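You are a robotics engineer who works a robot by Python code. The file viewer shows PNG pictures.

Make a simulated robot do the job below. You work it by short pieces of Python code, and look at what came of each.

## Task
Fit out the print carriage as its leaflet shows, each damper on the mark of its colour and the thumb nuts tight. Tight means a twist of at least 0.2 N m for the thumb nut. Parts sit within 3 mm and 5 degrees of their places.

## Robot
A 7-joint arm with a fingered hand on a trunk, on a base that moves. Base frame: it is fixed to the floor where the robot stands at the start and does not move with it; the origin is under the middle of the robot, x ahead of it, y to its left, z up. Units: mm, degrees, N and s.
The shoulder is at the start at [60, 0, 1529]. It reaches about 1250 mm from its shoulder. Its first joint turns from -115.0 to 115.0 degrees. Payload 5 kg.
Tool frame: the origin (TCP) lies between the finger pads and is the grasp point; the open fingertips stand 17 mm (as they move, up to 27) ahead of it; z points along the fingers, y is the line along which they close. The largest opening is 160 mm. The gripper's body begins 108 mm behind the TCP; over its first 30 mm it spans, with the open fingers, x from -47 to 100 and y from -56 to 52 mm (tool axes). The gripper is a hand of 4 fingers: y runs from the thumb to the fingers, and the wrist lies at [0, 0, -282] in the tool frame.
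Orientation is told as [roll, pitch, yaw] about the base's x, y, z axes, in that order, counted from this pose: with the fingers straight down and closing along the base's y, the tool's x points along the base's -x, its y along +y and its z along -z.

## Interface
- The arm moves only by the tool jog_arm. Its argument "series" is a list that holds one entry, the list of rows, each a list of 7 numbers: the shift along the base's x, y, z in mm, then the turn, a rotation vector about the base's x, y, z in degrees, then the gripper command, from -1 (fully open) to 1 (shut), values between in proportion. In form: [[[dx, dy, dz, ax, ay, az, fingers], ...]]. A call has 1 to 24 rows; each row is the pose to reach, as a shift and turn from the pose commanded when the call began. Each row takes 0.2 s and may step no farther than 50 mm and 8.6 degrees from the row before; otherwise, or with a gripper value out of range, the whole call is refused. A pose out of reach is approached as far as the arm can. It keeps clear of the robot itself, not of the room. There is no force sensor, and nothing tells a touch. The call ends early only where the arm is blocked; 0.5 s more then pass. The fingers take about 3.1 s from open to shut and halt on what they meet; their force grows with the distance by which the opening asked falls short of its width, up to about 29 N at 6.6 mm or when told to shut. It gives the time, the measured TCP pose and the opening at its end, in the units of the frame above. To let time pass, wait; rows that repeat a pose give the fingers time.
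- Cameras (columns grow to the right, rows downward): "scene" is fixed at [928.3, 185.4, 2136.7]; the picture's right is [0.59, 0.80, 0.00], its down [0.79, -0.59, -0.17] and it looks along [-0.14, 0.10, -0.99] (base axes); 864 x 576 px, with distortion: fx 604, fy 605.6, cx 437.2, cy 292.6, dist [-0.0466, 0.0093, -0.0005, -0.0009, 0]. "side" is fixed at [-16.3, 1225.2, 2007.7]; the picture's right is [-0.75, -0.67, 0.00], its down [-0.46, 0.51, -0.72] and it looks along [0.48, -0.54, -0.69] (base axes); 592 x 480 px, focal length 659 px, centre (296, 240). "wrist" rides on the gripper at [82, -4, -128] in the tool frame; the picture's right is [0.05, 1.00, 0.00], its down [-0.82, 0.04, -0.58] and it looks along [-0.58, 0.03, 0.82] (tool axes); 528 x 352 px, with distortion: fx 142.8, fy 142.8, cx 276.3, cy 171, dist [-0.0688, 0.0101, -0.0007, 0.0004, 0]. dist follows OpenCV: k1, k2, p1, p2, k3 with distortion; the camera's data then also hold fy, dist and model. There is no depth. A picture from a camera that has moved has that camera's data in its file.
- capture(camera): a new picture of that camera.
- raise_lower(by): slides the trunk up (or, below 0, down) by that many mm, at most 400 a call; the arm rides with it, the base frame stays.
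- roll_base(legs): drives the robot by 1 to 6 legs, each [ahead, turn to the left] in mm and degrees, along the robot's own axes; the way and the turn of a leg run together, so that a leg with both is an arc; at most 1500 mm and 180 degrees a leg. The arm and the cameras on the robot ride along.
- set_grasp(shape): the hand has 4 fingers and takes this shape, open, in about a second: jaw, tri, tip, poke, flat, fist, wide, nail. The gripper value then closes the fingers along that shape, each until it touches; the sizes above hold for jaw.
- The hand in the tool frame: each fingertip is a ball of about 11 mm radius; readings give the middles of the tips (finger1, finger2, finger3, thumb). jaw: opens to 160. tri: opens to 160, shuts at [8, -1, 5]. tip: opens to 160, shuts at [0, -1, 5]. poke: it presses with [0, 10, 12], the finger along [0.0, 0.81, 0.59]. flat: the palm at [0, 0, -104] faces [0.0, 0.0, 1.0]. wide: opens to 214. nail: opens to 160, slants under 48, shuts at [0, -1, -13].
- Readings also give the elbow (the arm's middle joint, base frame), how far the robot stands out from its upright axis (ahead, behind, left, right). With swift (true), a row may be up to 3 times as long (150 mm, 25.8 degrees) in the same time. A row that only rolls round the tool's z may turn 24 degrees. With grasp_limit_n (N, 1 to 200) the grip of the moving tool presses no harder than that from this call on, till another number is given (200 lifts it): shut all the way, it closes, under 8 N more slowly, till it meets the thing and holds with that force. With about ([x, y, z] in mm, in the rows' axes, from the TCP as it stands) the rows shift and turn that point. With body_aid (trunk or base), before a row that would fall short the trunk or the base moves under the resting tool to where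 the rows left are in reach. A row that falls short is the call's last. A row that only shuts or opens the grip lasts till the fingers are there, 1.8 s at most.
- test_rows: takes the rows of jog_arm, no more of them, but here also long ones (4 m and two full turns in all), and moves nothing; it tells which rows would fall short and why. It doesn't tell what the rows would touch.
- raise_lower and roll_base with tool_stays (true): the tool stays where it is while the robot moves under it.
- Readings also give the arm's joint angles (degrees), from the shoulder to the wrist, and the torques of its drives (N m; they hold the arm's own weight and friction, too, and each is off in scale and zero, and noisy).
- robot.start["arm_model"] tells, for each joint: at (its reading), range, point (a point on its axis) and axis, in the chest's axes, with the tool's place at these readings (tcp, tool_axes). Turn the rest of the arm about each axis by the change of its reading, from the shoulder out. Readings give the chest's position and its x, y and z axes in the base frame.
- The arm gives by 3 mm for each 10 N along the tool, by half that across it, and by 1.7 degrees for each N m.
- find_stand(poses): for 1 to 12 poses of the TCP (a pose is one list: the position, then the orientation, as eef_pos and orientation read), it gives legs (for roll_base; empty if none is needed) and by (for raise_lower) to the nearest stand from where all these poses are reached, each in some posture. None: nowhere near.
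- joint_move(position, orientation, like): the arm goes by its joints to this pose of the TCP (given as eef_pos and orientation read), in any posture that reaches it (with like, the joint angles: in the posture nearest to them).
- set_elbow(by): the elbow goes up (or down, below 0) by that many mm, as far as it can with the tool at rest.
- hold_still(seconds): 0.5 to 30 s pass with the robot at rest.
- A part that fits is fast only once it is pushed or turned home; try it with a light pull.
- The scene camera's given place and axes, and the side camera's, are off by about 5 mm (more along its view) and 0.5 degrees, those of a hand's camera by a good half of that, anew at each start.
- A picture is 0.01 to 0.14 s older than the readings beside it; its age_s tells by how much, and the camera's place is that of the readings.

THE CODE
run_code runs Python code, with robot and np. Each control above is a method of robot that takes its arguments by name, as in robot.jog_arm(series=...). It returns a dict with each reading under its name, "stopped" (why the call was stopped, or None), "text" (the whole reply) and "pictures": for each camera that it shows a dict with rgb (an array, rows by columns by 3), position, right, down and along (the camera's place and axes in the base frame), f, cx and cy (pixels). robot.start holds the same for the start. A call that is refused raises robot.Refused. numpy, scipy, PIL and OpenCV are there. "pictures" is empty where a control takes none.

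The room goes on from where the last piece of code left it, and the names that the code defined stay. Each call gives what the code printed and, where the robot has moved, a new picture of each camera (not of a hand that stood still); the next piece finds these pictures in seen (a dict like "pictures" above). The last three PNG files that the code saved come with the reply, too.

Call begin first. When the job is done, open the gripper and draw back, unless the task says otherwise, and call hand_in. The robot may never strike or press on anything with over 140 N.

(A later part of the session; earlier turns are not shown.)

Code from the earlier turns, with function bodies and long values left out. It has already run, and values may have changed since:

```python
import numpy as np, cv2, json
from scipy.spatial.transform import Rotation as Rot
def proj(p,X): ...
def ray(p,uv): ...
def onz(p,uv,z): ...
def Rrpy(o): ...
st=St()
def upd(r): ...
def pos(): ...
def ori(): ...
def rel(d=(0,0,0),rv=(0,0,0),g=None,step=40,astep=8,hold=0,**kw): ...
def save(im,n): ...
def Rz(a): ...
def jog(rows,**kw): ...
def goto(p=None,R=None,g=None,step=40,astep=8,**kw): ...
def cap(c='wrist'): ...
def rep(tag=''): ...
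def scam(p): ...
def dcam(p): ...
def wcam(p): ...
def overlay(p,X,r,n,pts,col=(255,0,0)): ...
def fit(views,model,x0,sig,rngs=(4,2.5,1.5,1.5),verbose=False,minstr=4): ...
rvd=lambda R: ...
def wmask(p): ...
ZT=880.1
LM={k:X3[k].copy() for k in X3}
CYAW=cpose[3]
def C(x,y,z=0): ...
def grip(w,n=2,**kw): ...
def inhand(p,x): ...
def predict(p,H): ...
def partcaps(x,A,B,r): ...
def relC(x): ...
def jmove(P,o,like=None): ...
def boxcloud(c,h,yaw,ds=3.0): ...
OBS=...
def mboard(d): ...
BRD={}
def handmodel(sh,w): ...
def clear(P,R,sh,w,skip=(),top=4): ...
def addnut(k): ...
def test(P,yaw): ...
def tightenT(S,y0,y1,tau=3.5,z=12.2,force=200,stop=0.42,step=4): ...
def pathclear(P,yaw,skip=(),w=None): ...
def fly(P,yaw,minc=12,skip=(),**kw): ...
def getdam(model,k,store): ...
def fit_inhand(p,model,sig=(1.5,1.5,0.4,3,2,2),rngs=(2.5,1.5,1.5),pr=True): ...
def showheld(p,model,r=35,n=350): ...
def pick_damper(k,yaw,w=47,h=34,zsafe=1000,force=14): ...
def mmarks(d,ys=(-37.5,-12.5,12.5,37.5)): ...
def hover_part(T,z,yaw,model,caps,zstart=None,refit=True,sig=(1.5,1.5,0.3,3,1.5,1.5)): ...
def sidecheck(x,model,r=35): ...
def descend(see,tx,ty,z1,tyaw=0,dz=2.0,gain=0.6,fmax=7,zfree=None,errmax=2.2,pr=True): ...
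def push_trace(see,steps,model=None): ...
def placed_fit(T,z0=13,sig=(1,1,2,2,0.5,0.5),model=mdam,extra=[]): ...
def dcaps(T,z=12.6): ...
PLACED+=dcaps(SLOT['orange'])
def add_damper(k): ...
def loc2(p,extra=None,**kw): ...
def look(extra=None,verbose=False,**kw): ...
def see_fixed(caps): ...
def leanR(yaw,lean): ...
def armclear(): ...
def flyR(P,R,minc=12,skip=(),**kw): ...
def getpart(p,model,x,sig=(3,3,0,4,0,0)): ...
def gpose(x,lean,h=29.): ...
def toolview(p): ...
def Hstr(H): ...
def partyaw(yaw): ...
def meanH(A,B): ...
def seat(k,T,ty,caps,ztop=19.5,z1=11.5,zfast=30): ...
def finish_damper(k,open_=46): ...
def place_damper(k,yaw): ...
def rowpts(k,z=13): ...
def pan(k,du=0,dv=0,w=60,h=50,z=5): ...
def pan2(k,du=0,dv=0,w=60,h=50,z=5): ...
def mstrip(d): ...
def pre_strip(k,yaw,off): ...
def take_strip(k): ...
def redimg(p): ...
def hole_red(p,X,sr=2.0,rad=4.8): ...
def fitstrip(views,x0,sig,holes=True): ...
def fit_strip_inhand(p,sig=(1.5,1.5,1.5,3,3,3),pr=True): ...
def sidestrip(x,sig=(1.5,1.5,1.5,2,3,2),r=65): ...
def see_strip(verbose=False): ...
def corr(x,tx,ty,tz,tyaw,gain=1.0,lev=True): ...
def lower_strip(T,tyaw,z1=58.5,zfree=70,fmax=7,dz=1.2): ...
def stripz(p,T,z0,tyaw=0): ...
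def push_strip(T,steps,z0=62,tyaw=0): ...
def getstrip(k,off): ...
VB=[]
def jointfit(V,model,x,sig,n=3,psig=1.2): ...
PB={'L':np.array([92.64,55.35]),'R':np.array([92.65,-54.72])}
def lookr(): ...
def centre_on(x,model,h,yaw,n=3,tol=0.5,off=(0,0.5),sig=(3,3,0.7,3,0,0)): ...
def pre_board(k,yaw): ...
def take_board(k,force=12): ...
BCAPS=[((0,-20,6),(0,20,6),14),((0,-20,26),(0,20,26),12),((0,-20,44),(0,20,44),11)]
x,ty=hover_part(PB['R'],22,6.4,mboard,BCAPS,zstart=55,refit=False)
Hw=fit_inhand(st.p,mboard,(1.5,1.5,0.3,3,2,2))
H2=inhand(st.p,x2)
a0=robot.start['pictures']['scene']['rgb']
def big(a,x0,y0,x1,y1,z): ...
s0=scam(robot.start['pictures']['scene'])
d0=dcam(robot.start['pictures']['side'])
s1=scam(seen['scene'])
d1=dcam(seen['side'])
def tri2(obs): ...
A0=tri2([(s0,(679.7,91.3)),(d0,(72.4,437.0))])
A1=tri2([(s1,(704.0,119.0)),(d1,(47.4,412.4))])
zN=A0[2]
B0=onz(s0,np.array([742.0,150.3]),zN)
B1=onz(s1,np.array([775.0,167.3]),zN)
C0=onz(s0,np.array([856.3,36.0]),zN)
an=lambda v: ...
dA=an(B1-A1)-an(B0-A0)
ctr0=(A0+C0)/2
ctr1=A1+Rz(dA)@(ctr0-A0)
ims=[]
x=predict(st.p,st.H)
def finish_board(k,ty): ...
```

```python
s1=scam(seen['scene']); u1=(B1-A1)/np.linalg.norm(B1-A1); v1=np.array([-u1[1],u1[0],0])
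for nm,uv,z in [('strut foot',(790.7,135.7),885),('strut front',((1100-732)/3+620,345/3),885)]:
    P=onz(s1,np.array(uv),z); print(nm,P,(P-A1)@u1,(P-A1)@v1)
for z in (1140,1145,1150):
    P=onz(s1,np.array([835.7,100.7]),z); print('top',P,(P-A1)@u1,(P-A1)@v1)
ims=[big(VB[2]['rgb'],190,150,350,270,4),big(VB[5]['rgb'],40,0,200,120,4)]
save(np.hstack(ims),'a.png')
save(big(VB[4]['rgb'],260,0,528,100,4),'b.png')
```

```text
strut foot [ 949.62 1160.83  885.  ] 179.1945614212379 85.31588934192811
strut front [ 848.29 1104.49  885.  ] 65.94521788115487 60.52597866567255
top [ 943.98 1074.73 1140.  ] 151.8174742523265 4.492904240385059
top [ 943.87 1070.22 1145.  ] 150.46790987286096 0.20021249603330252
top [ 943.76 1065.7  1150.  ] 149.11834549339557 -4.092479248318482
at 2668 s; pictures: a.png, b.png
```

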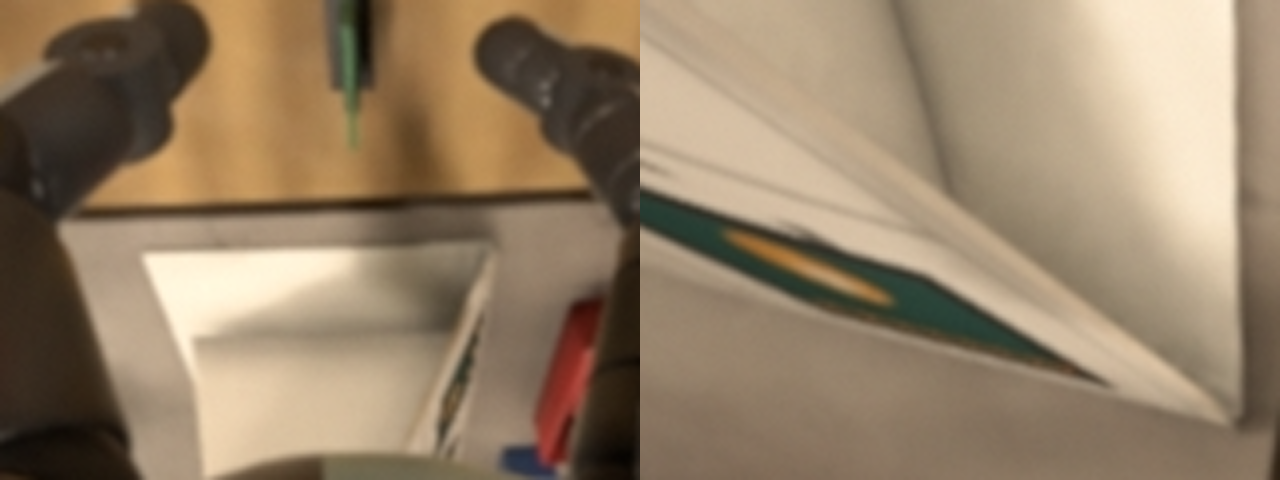

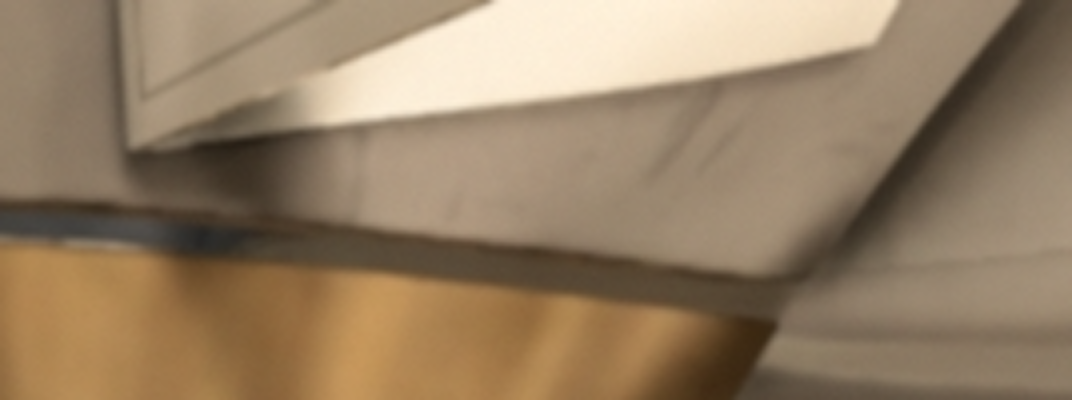

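```python
def standcloud(A,ang):
    zz,vv=np.meshgrid(np.arange(0,264,3.),np.arange(0,421,4.)); L=[np.c_[0.573*zz.ravel()+t,vv.ravel(),zz.ravel()] for t in(0,7)]
    uu,vv=np.meshgrid(np.arange(0,191,4.),np.arange(0,421,4.)); L.append(np.c_[uu.ravel(),vv.ravel(),0*uu.ravel()+3])
    uu,zz=np.meshgrid(np.arange(0,185,4.),np.arange(0,262,4.)); m_=uu>0.573*zz; L.append(np.c_[uu[m_],0*uu[m_]+72,zz[m_]])
    return np.vstack(L)@Rz(ang).T+[A[0],A[1],881]
aN1=an(B1-A1); aN0=an(B0-A0); OBS['leaflet2']=standcloud(A1,aN1)
Pt=onz(s1,np.array([679.,57.]),905); print('tray corner',Pt); OBS['tray']=boxcloud(Pt+Rz(10)@[-55,70,-10],np.array([60,75,15.]),10)
def hookpose(A,ang,u,v,z,lean=20):
    R=Rot.from_rotvec(Rz(ang)@[lean,0,0],degrees=True).as_matrix()@Rrpy([0,0,ang])
    return np.array([A[0],A[1],881])+Rz(ang)@[u,v,z]-R@[30.4,124.5,-15],R
for u,v in[(90,-40),(90,0),(90,22),(70,22)]:
    P,R=hookpose(A1,aN1,u,v,88); print(u,v,P,R[:,2],clear(P,R,'tip',30))
P,R=hookpose(A0,aN0,70,22,88); print(P,clear(P,R,'tip',30,('leaflet2',)))
Q,r=handmodel('tip',30); print('lowest',((Q@R.T+P)[:,2]-r).min()-ZT)
```

```text
tray corner [ 660.88 1065.44  905.  ]
90 -40 [961.6  916.77 912.32] [-0.1   0.33 -0.94] [(-10.3, 'b2'), (37.6, 'leaflet2'), (100.8, 'tubes'), (145.6, 'pul2')]
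90 0 [950.09 955.07 912.32] [-0.1   0.33 -0.94] [(14.7, 'b2'), (15.3, 'leaflet2'), (114.7, 'tubes'), (180.8, 'pul2')]
90 22 [943.76 976.14 912.32] [-0.1   0.33 -0.94] [(8.2, 'leaflet2'), (35.2, 'b2'), (124.8, 'tubes'), (200.9, 'pul2')]
70 22 [924.6  970.39 912.32] [-0.1   0.33 -0.94] [(-8.5, 'leaflet2'), (40.5, 'b2'), (142.3, 'tubes'), (193.5, 'tray')]
[830.53 948.07 912.32] [(122.4, 'tray'), (129.1, 'b2'), (138.8, 'rack'), (200.4, 'pul2')]
lowest 6.058778419566124
at 2668 s; pictures: none, as the robot has not moved
```

```python
goto(st.cp+[0,0,40],6.4,step=20); st.yaw=6.4; print(fly(C(92,190,140),6.4)); print(fly((900,720,1040),12.3)); print(fly((990,825,1000),12.3)); upd(robot.set_elbow(by=300)); print(armclear())
p=lookr(); x=fit([(wcam(p),wmask(p))],mboard,BRD['b2'],[3,3,0.7,4,0,0],rngs=(3,2,1.5)); print(x-BRD['b2'],st.fitinfo); assert np.linalg.norm(x[:2]-BRD['b2'][:2])<4
BRD['b2']=x; pre_board('b2',12.3); rep()
```

```text
(62.2, 'boardR')
(102.4, 'studPL')
(58.6, 'b2')
[(307, 'leaflet'), (100, 'tubes')]
[ 0.24  0.17 -0.01 -0.34  0.    0.  ] [(70, 0.31)]
(59.3, 'b2')
centre [998.18 833.56 880.22  13.48] left [ 0.22 -0.23  0.06] [(66, 0.16)] [0.35 0.24 0.64 0.84]
centre [997.83 832.75 880.36  12.94] left [-0.2   0.   -0.26] [(73, 0.22)] [0.36 0.2  0.62 0.79]
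before [ -0.21  -0.45 -45.26  -0.58  -0.     0.01]
 t 2680.8 cmd [997.5  833.3  924.73] [ 0.    0.   13.48] err [ 0.6  -0.1   1.27 -0.14  0.17  0.02] w 64.1 q [-23.7, 101.4, -1.5, 20.1, 1.7, 58.7, -73.5]
at 2681 s; pictures: scene, wrist, side, a.png
```

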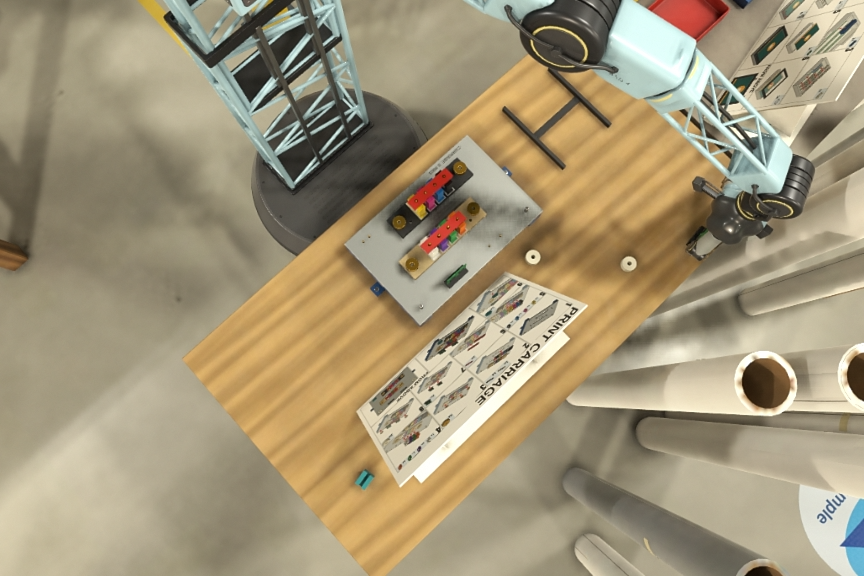

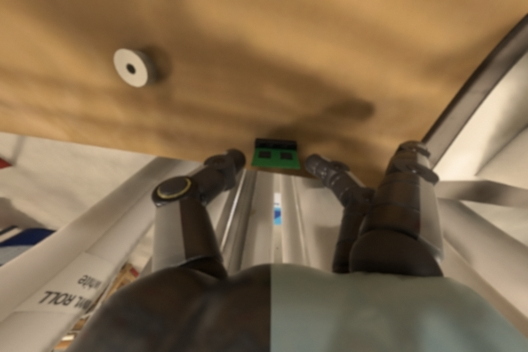

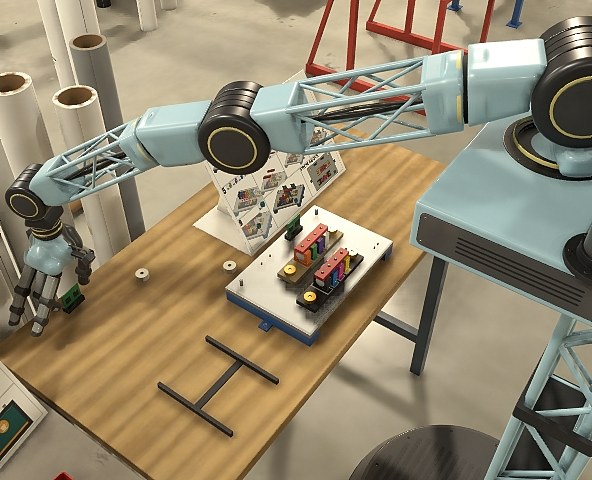

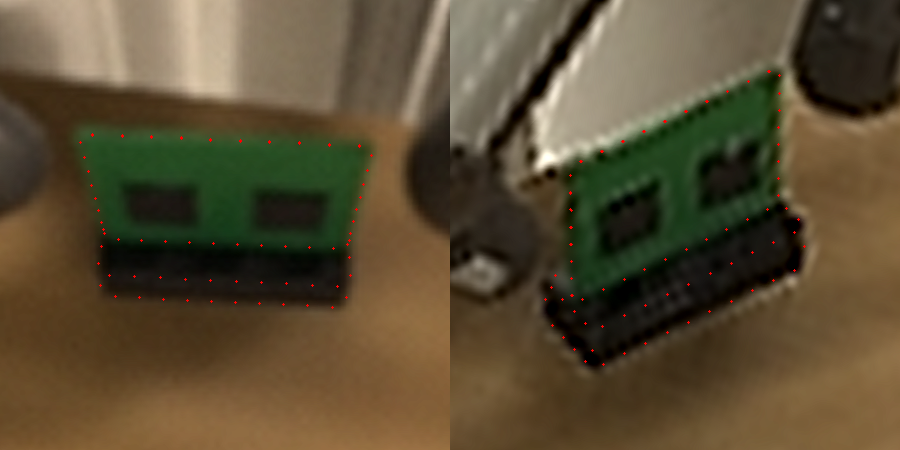

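```python
take_board('b2'); assert 42<st.r['gripper_width']<48 and abs(st.H[0][0])<1.5
rel((0,0,60),step=15); print(fly((900,740,1050),6.4,step=35)); print(fly(C(92,190,135),6.4,step=35)); upd(robot.set_elbow(by=300))
print(fly(C(*PB['L'],130),6.4,step=35)); p=look(); H0=st.H; st.H=fit_inhand(p,mboard,(1.5,1.5,0.3,3,2,2))
x,ty=hover_part(PB['L'],22,6.4,mboard,BCAPS,zstart=55,refit=False); print(ty); Hw=fit_inhand(st.p,mboard,(1.5,1.5,0.3,3,2,2)); x2=sidecheck(x,mboard,45); H2=inhand(st.p,x2); print(Hstr(H0),Hstr(st.H),Hstr(H2),sep='\n'); rep()
```

```text
in hand [  0.19   0.44 -45.23   0.02  -0.04   0.5 ] [(58, 0.26)] sd [0.26 0.3  0.2  0.88 0.49 0.41] w 45.5
[[30.7, 96.7, 4.0], [-0.5, 33.5, 6.8], [-29.7, 95.4, 4.1], [0.0, -34.2, 3.8]]
in hand [  0.01   0.41 -45.23  -0.3    0.13   1.42] [(55, 0.17)] sd [0.29 0.37 0.29 1.15 1.75 0.58] w 45.5
(102.4, 'tubes')
(98.0, 'studPL')
(77.0, 'boardR')
in hand [  0.48   0.24 -45.26   0.06  -0.14   0.32] [(59, 0.11)] sd [0.28 0.34 0.29 1.05 1.55 0.4 ] w 45.5
loc [ 1.61  0.28 -0.45  0.22  0.04  0.22] sd [0.28 0.55 0.34] edges 64 0.07 pts 0 0 | read [ 0.95 -1.1  -0.86]
hover [93.53 55.01 22.12  0.09  0.22  0.02]
0
in hand [  0.3    0.11 -45.27  -0.46  -0.18   0.65] [(60, 0.14)] sd [0.3  0.35 0.29 1.07 1.49 0.42] w 45.7
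multi [93.11 54.7  22.74 -0.95 -0.44  0.13] [(60, 0.15), (37, 0.21), (0, 0)]
[  0.01   0.41 -45.23  -0.3    0.13   1.42]
[  0.48   0.24 -45.26   0.06  -0.14   0.32]
[  0.06  -0.06 -44.64  -0.98  -0.81   0.42]
 t 2694.9 cmd [749.35 469.7  986.56] [ 0.14 -0.32  6.22] err [ 0.95 -1.1  -0.86  0.06  0.03  0.28] w 45.7 q [-2.0, 65.6, 0.5, 112.5, -6.5, 1.6, -80.8]
at 2695 s; pictures: scene, wrist, side, a.png
```

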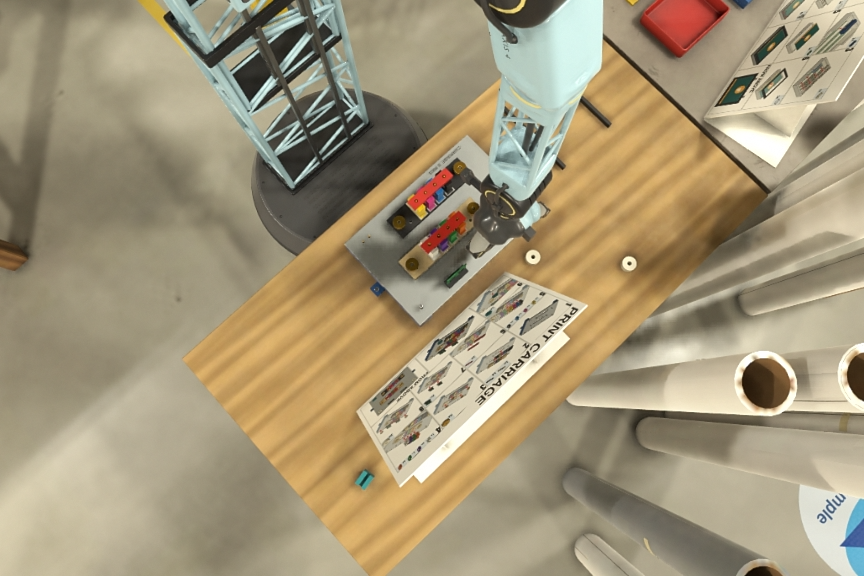

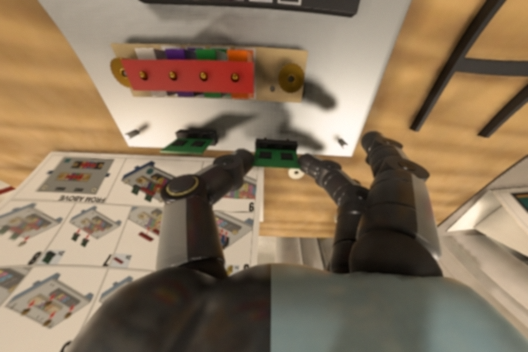

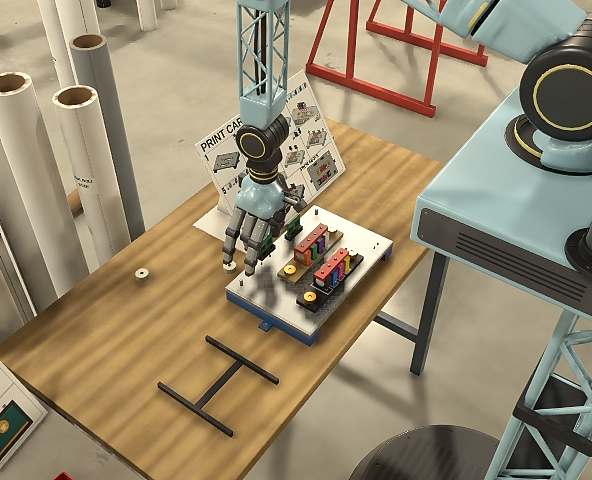

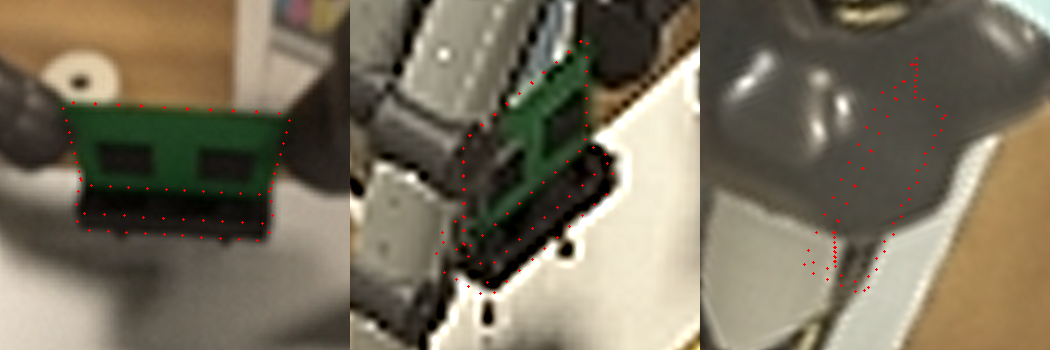

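```python
st.H=meanH(meanH(st.H,H2),Hw)
LM.pop('BbL1',None); LM.pop('BbL2',None)
z=seat('b2',PB['L'],ty,BCAPS,ztop=9,z1=-0.5,zfast=16); st.ty=ty
x=predict(st.p,st.H); x2=sidecheck(x,mboard,45)
if z<1.8 and relC(x2)[2]<2.2: finish_board('L',ty)
```

```text
(-0.7 0.2 z12.1 F0 e0.0) (0.3 -0.4 z10.3 F-1 e-0.8) (0.3 -0.2 z10.5 F0 e0.4) (-0.7 -0.2 z8.9 F-1 e-0.2) (-0.6 -0.1 z7.8 F-1 e-0.4) (-0.5 -0.1 z6.5 F-0 e-0.6) (-0.2 -0.7 z5.4 F2 e-0.7) (-0.1 -0.6 z3.9 F0 e-1.2) (0.0 -0.5 z3.9 F2 e-0.2) (-0.0 -0.3 z2.4 F-1 e-0.7) (-0.1 0.1 z1.2 F0 e-0.9) (0.1 0.1 z1.1 F1 e-0.0) (-0.3 -0.4 z0.1 F2 e-0.1) (0.6 0.0 z-0.4 F7 e0.0)
stop at [93.28 55.37 -0.41  0.08 -0.05  0.26]
multi [92.72 55.49  0.87  0.2  -0.4   0.91] [(51, 0.16), (38, 0.47), (0, 0)]
pushed [93.32 55.65  0.04  0.86 -0.17  0.76] 2.034546148683912
multi [92.97 55.12  1.18 -0.3  -0.25 -0.8 ] [(67, 0.24), (89, 0.29), (0, 0)]
at 2709 s; pictures: scene, wrist, side, a.png
```

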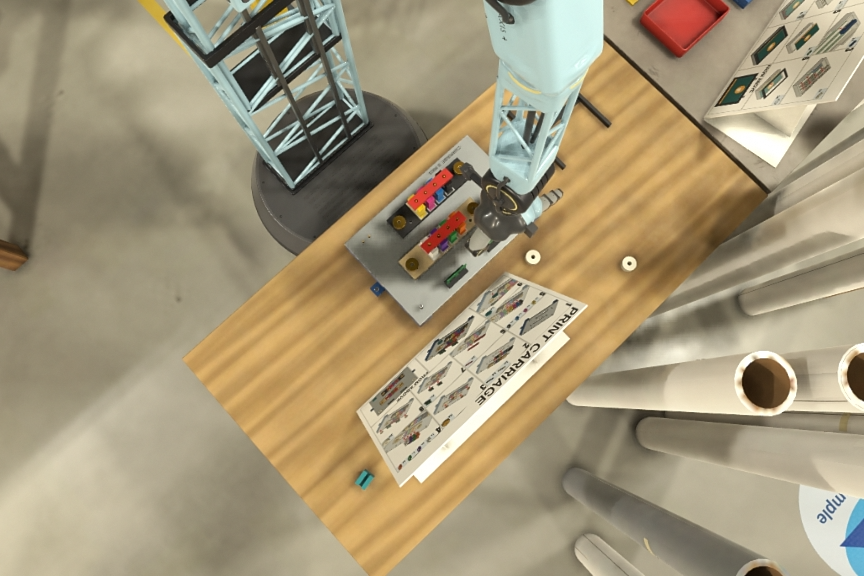

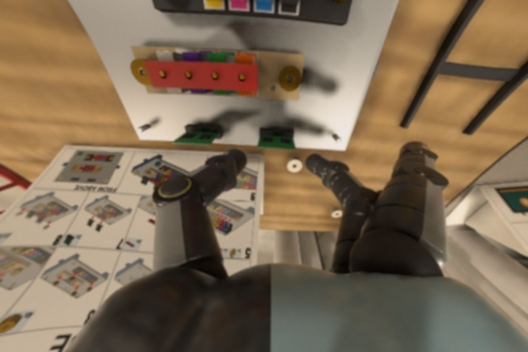

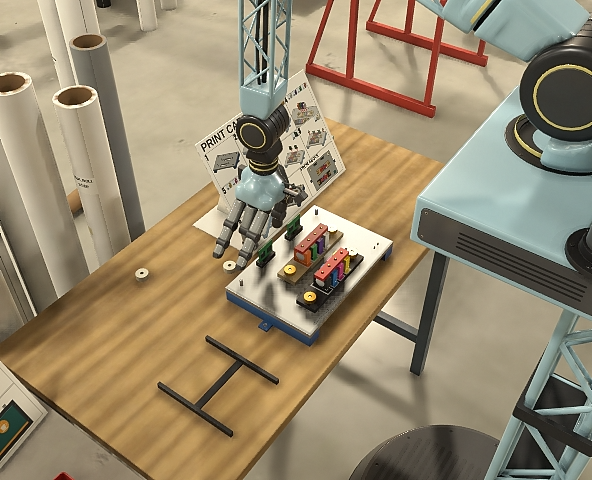

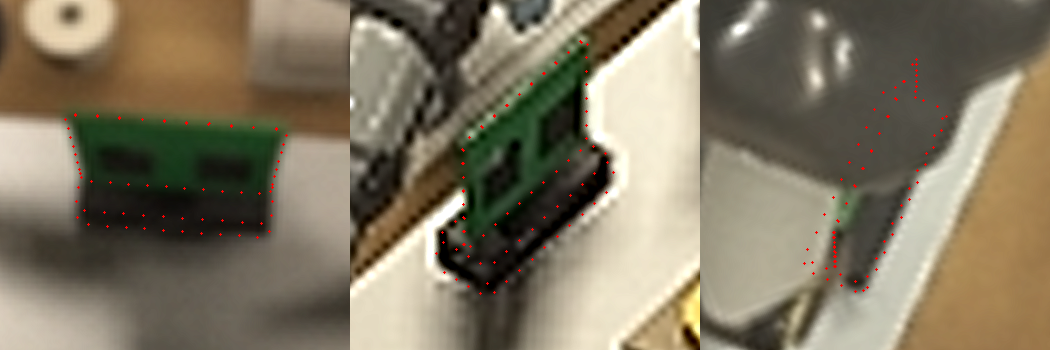

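```python
goto(st.cp+[0,0,40],6.4,step=20); st.yaw=6.4; print(fly(C(92,190,140),6.4)); grip(30,2,grasp_limit_n=200)
print(fly((900,780,1020),16.7)); upd(robot.set_elbow(by=300))
P1,R1=hookpose(A1,aN1,104,-45,100); P2,_=hookpose(A1,aN1,104,22,100)
print(robot.test_rows(series=[[list(P-st.cp)+list(rvd(R1@st.cR.T))+[st.g] for P in(P1,P2)]])['text'][:300])
print(flyR(P1+[0,0,40],R1,step=30)); print(flyR(P1,R1,step=20)); print(st.r['fingertips'])
p=lookr(); print(proj(wcam(p),A1))
print(flyR(P2,R1,minc=6,step=12)); rep()
```

```text
(64.1, 'boardL')
(102.8, 'studPL')
would fall short: row 1, 2 (row 1: the arm is stretched; short by 7.0 mm and 1.0 degrees; the last pose is in reach with the trunk moved by -100.0 mm; with body_aid the robot looks for a place from which the rows are in reach)
fingertips at the last pose, as now bent (base frame): [[897.0, 1077.0, 9
((35.7, 'leaflet2'), [(265, 'leaflet'), (86, 'tubes')])
((38.3, 'leaflet2'), [(248, 'leaflet'), (86, 'tubes')])
[[30.5, 122.6, -11.9], [0.1, 24.4, 6.5], [-29.6, 125.7, -14.9], [0.1, -26.9, 3.6]]
[[387.15  33.63]]
((14.0, 'leaflet2'), [(283, 'leaflet'), (113, 'tubes')])
 t 2719.4 cmd [957.16 980.17 924.32] [20.    0.   16.73] err [ 16.84 -60.77  14.28   0.1    0.03  -0.03] w 30.2 q [-21.7, 106.9, 13.6, 10.4, 8.0, 59.8, -86.4]
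at 2719 s; pictures: scene, wrist, side
```

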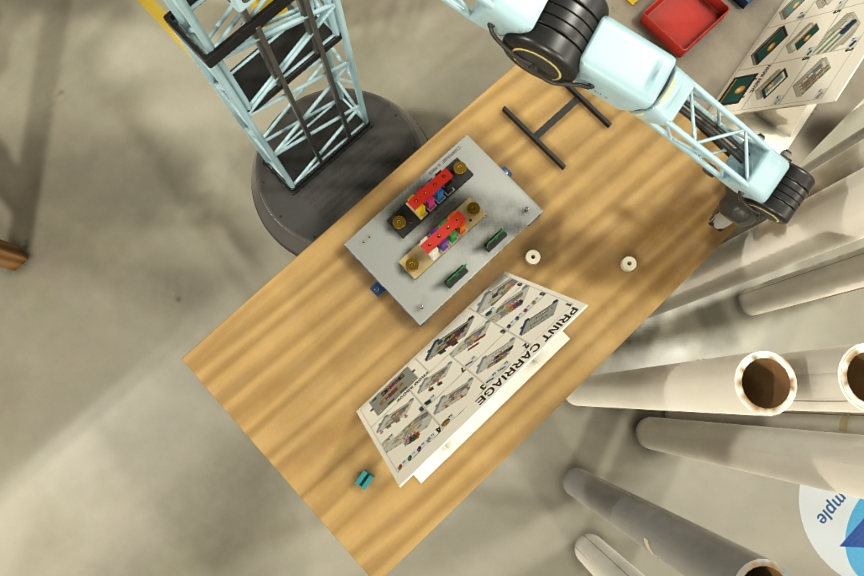

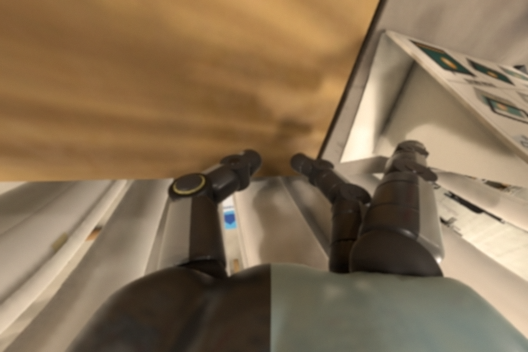

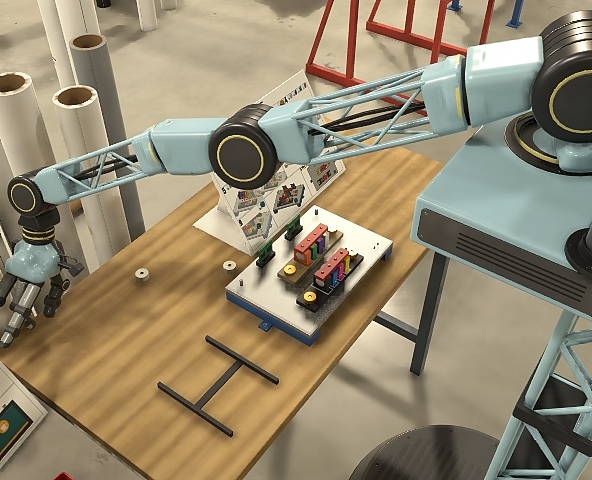

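```python
print(st.r['text'][:900])
upd(robot.raise_lower(by=-80,tool_stays=True)); print(st.r['text'][:900])
```

```text
t: 2719.4
eef_pos: [974.0, 919.4, 938.6]
orientation: [20.1, 0.0, 16.7]
gripper_width: 30.2
shape: tip
fingertips: [[30.5, 122.6, -11.9], [0.1, 24.4, 6.5], [-29.6, 125.7, -14.9], [0.1, -26.9, 3.6]]
joint angles: [-21.7, 106.9, 13.6, 10.4, 8.0, 59.8, -86.4]
joint torques: [-1.97, -53.85, 2.49, -14.22, 0.82, -0.47, 0.27]
elbow: [629.4, 612.6, 1374.1]
out of reach, approached as far as the arm can: row 1 (row 1: the arm is stretched; short by 7.0 mm and 0.0 degrees)
joints allow a turn about the tool's z of: [260.0, -80.0]
trunk travel left (down, up): [-915.0, 75.0]
robot x, y, heading: [163.3, 372.5, 7.1]
stands out: [945.0, 310.0, 576.0, 350.0]
chest position: [166.2, 374.2, 1558.2]
chest axes: [[0.9928, 0.1198, -0.0001], [-0.1198, 0.9928, -0.0001], [0.0001, 0.0002, 1.0]]
t: 2720.3
eef_pos: [975.0, 918.1, 937.9]
orientation: [20.1, 0.0, 16.7]
gripper_width: 30.2
shape: tip
fingertips: [[30.5, 122.6, -11.9], [0.1, 24.4, 6.5], [-29.6, 125.7, -14.9], [0.1, -26.9, 3.6]]
joint angles: [-21.4, 106.0, 13.5, 12.4, 8.1, 58.7, -86.6]
joint torques: [-1.78, -55.06, 3.3, -14.71, 0.79, -0.58, 0.33]
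elbow: [632.0, 612.2, 1384.4]
out of reach, approached as far as the arm can: row 1
trunk travel left (down, up): [-914.0, 76.0]
robot x, y, heading: [163.3, 372.5, 7.1]
stands out: [945.0, 310.0, 576.0, 350.0]
chest position: [166.2, 374.4, 1557.9]
chest axes: [[0.9928, 0.1198, -0.0001], [-0.1198, 0.9928, -0.0003], [0.0001, 0.0003, 1.0]]
at 2720 s; pictures: scene, wrist, side
```

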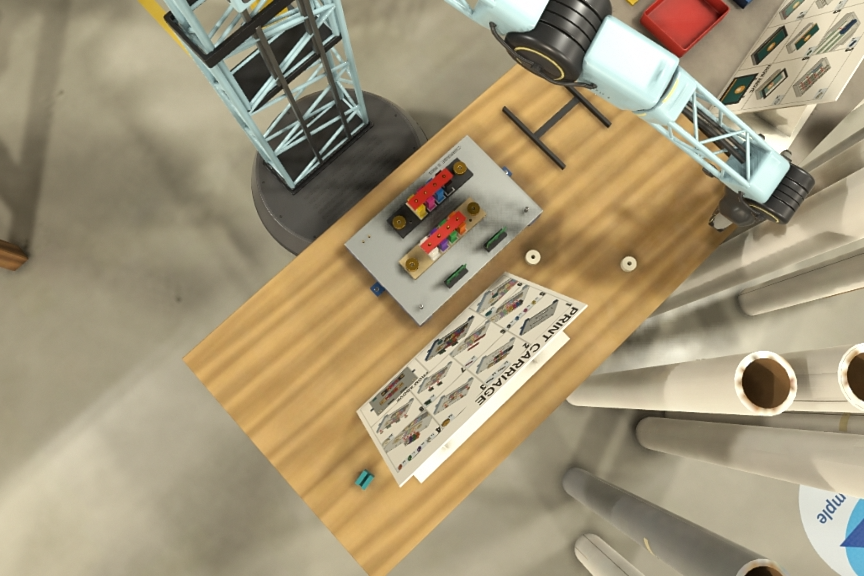

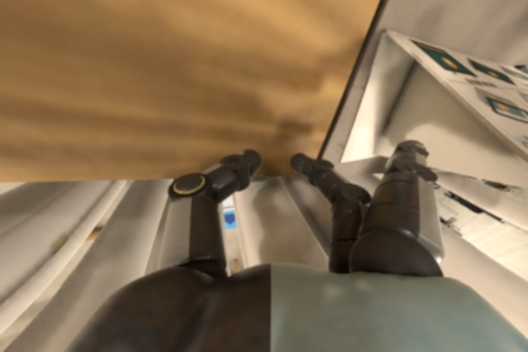

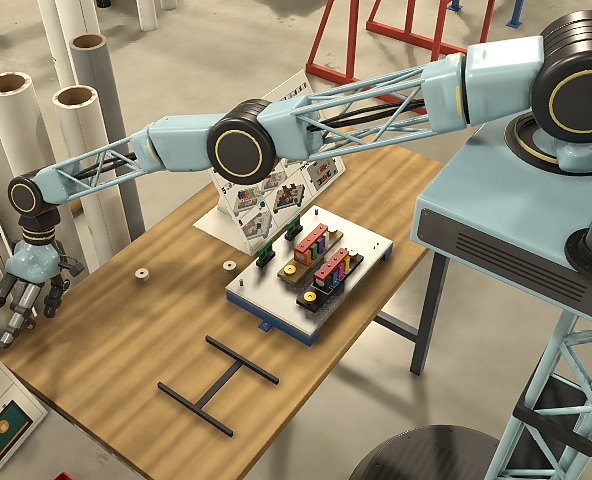

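```python
_jog=jog
def jog(rows,**kw):
    r=_jog(rows,**kw)
    if 'out of reach' in r['text']:
        st.cp=pos().copy(); st.cR=ori().copy(); raise RuntimeError('fell short: '+r['text'].split('out of reach')[1][:150])
    return r
st.cp=pos().copy(); st.cR=R1.copy()
rel((-45,-70,60),step=30); rel((0,0,100),step=35); c0=st.r['chest position'][2]
upd(robot.raise_lower(by=-100)); st.cp[2]+=st.r['chest position'][2]-c0; rep(); print(st.r['chest position'])
jmove(np.round(st.cp),[20,0,16.73],like=st.r['joint angles']); st.cR=Rrpy([20,0,16.73]); print(np.abs(st.cR-R1).max())
P3,R3=hookpose(A0,aN0,87,22,100)
print(robot.test_rows(series=[[list(P-st.cp)+list(rvd(R@st.cR.T))+[st.g] for P,R in((P1,R1),(P2,R1),(P3,R3))]])['text'][:300])
```

```text
t 2725.3 cmd [930.  848.1 999.1] [20.    0.   16.73] err [-1.6  -1.1   0.1   0.15 -0.16 -0.03] w 30.2 q [-11.8, 71.9, 15.3, 68.2, 8.8, 38.5, -90.3]
[164.9, 374.0, 1459.0]
jm t 2726.0 cmd [930. 848. 999.] [20.    0.   16.73] err [ 0.9   1.    0.7   0.12 -0.07 -0.03] w 30.2 q [-11.3, 72.0, 16.1, 67.9, 7.5, 38.8, -89.5]
4.629893205021496e-05
every row is in reach
fingertips at the last pose, as now bent (base frame): [[805.0, 1056.0, 977.0], [844.0, 975.0, 927.0], [864.0, 1065.0, 981.0], [850.0, 926.0, 911.0]]
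at 2726 s; pictures: scene, wrist, side
```

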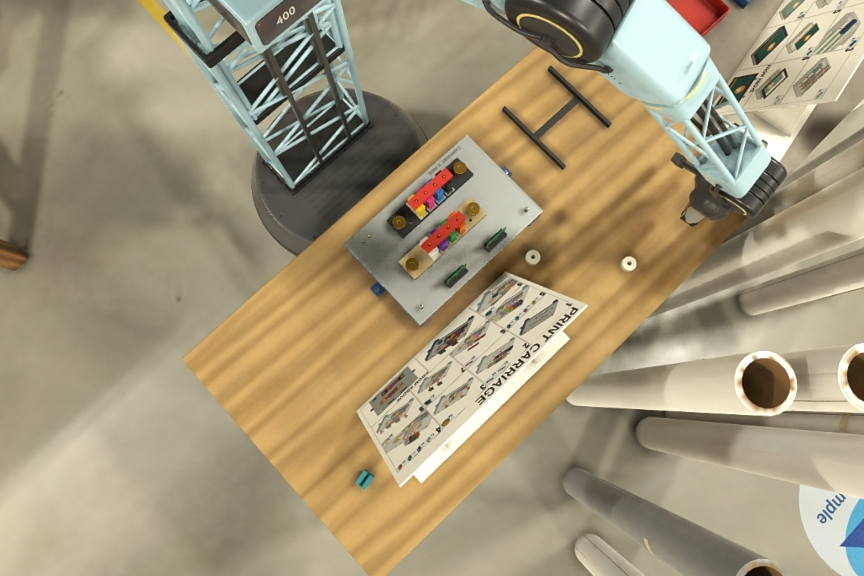

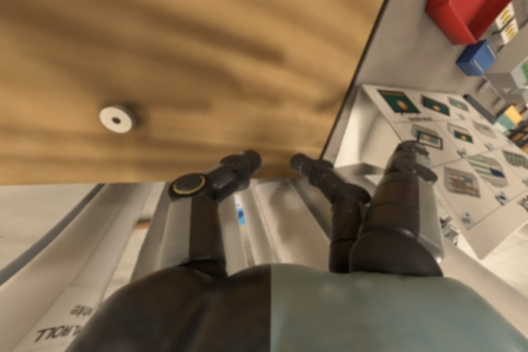

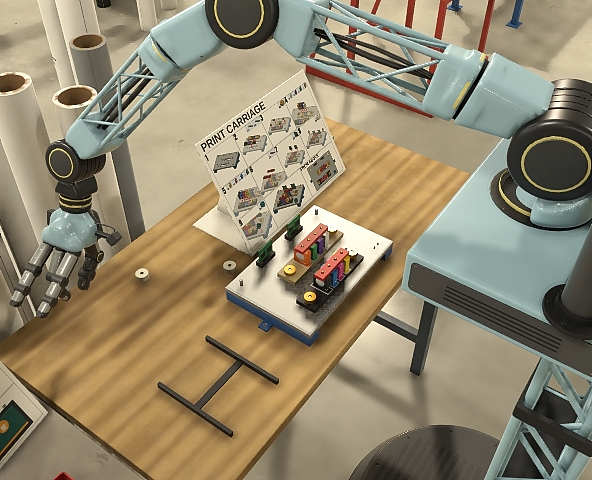

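```python
print(flyR(P1,R1,step=20)); print(flyR(P2,R1,minc=6,step=10)); rep()
Pc,_=hookpose(A1,aN1,87,22,100); goto(Pc,R1,step=5)
def hookat(f): return hookpose(A1+(A0-A1)*f,aN1+(aN0-aN1)*f,87,22,100)
goto(*hookat(0.36),step=4); rep()
def standnow():
    p=lookr(); w=wcam(p); d=dcam(cap('side')); s=scam(cap('scene')); ims=[]
    for c in (w,d,s): ims.append(overlay(c,(A0+A1)/2+[0,0,0],110,450,np.array([A0,A1,B0,B1])))
    save(np.hstack(ims),'a.png'); return p,w,d,s
p,w,d,s=standnow()
```

```text
((44.8, 'leaflet2'), [(247, 'leaflet'), (86, 'tubes')])
((14.0, 'leaflet2'), [(295, 'leaflet'), (113, 'tubes')])
 t 2729.7 cmd [957.16 980.17 924.32] [20.    0.   16.73] err [ 0.64 -0.07 -0.22  0.03 -0.1  -0.03] w 30.2 q [-23.2, 93.0, 14.7, 28.9, 6.1, 53.8, -81.5]
 t 2733.3 cmd [907.71 965.97 924.32] [20.   0.  13.1] err [-1.01 -0.07  0.28  0.12 -0.07  0.  ] w 30.2 q [-21.4, 83.0, 14.8, 52.9, 7.0, 38.8, -79.0]
at 2733 s; pictures: scene, wrist, side, a.png
```

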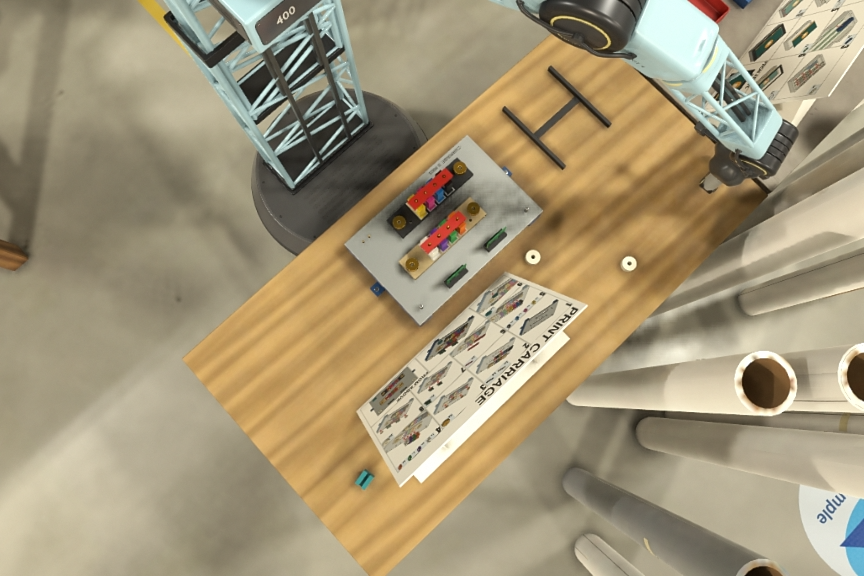

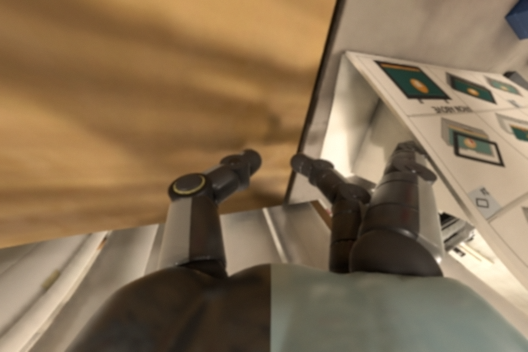

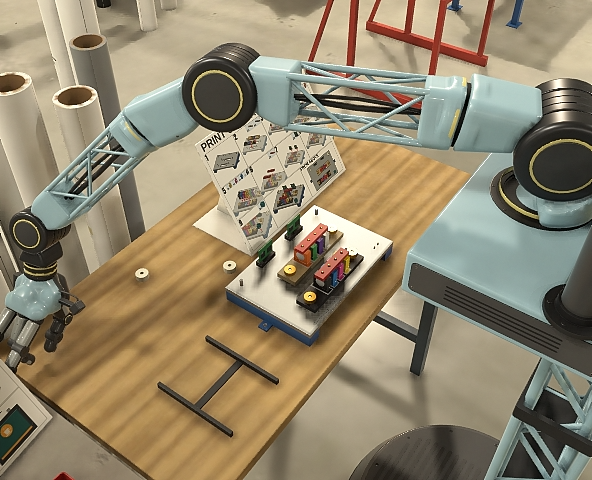

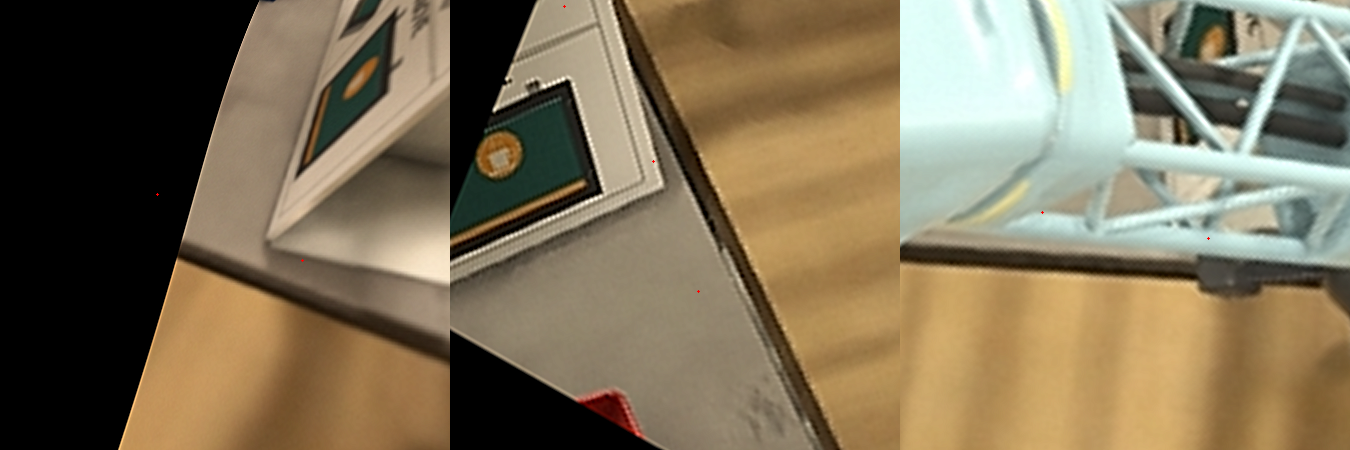

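```python
goto(*hookat(0.95),step=4); rep(); p,w,d,s=standnow()
save(big(d['rgb'],0,360,140,480,6),'b.png')
```

```text
t 2736.9 cmd [852.19 951.26 924.32] [20.    0.    7.15] err [-0.29 -1.06  0.38 -0.3  -0.04  0.15] w 30.2 q [-21.5, 76.6, 14.5, 69.1, 8.9, 26.9, -74.0]
at 2737 s; pictures: scene, wrist, side, a.png, b.png
```

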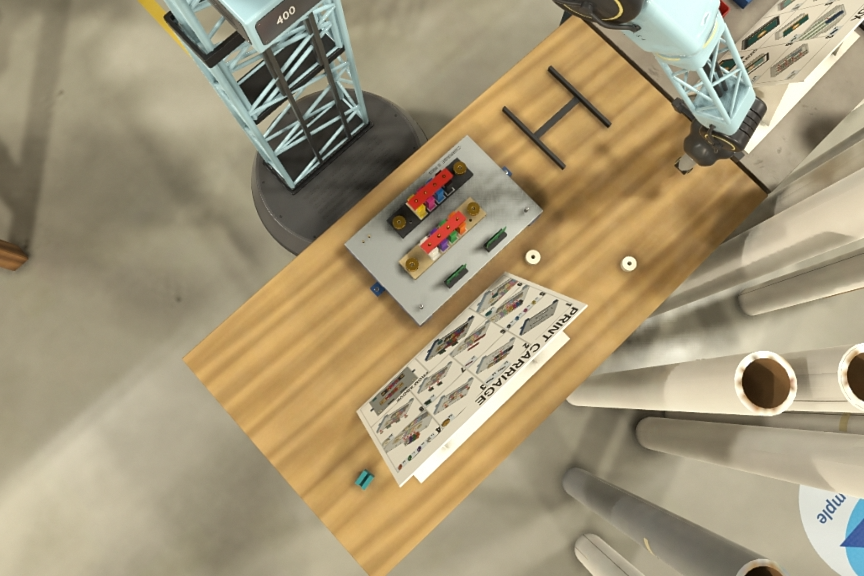

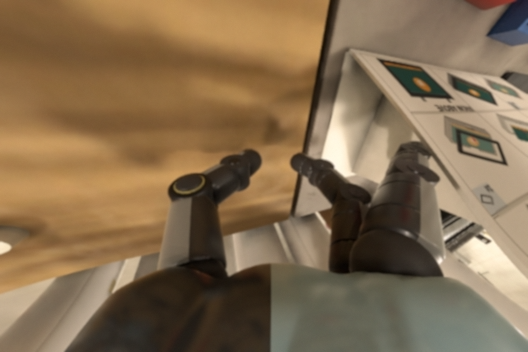

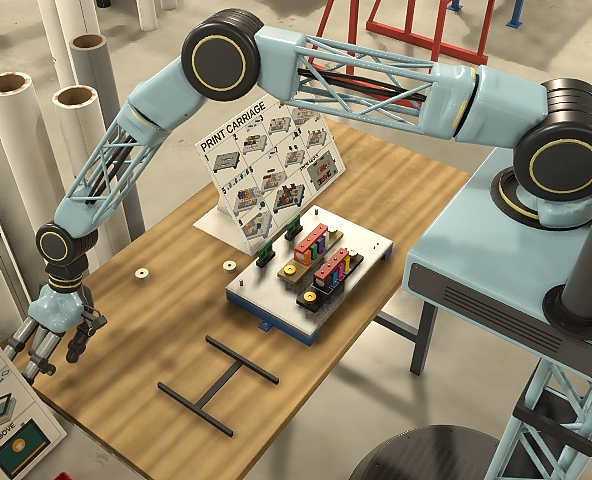

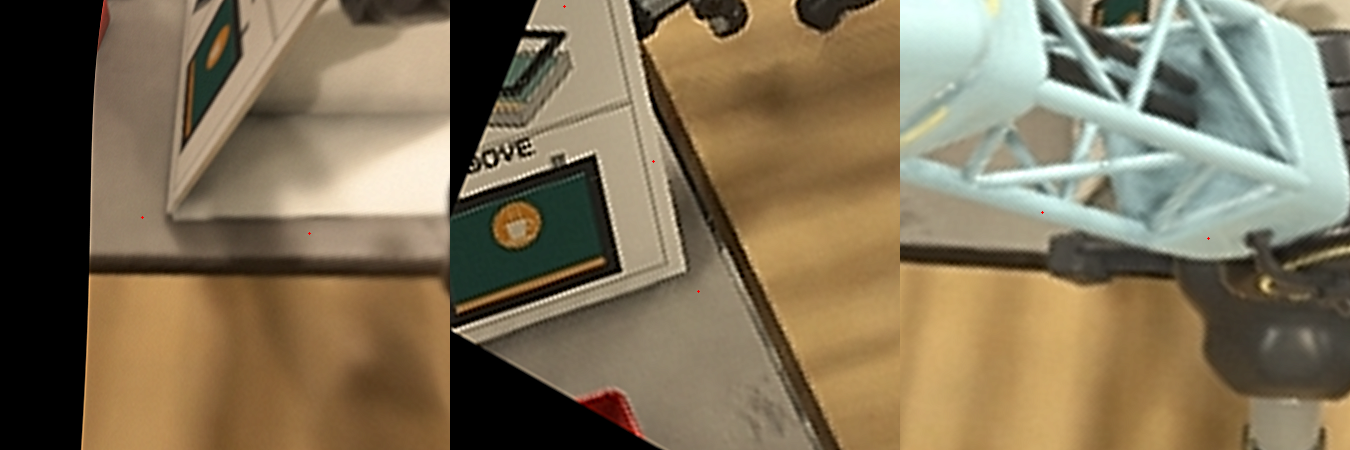

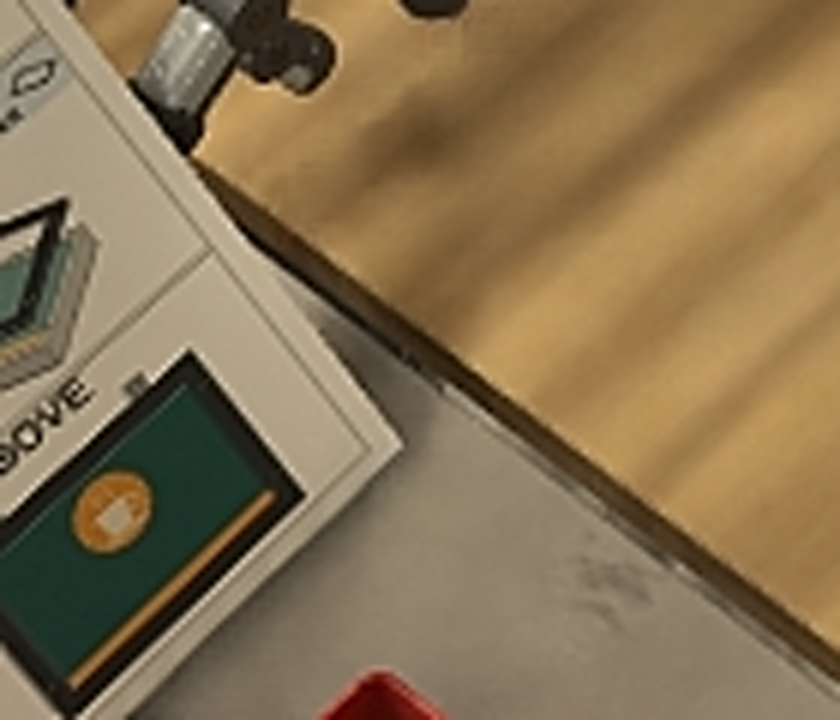

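```python
uu=Rz(7)@[1,0,0]; vv=Rz(7)@[0,1,0]
rel(-uu*11,step=3); rel(uu*16,step=5); rel(-vv*75,step=12); OBS['leaflet2']=standcloud(A0,aN0); print(clear(st.cp,st.cR,'tip',30))
print(flyR(st.cp+[-10,-90,100],Rrpy([0,0,7]),step=25)); st.yaw=7; print(fly((800,640,1060),7))
c0=st.r['chest position'][2]; upd(robot.raise_lower(by=100)); st.cp[2]+=st.r['chest position'][2]-c0; rep()
s1=scam(cap('scene')); d1=dcam(cap('side'))
save(np.hstack([big(a0,620,0,864,220,3),big(s1['rgb'],620,0,864,220,3)]),'b.png')
save(np.hstack([big(d0['rgb'],0,300,180,480,3),big(d1['rgb'],0,300,180,480,3)]),'c.png')
```

```text
[(48.0, 'leaflet2'), (128.3, 'pul2'), (164.7, 'rack'), (175.4, 'tray')]
((52.8, 'leaflet2'), [(307, 'leaflet'), (237, 'tubes')])
(128.3, 'studPL')
 t 2746.4 cmd [ 800.   640.  1159.5] [0. 0. 7.] err [ 0.4 -1.   0.1  0.  -0.   0.1] w 30.2 q [-18.2, 49.8, -1.3, 107.1, 2.4, 23.1, -75.0]
at 2746 s; pictures: scene, wrist, side, b.png, c.png
```

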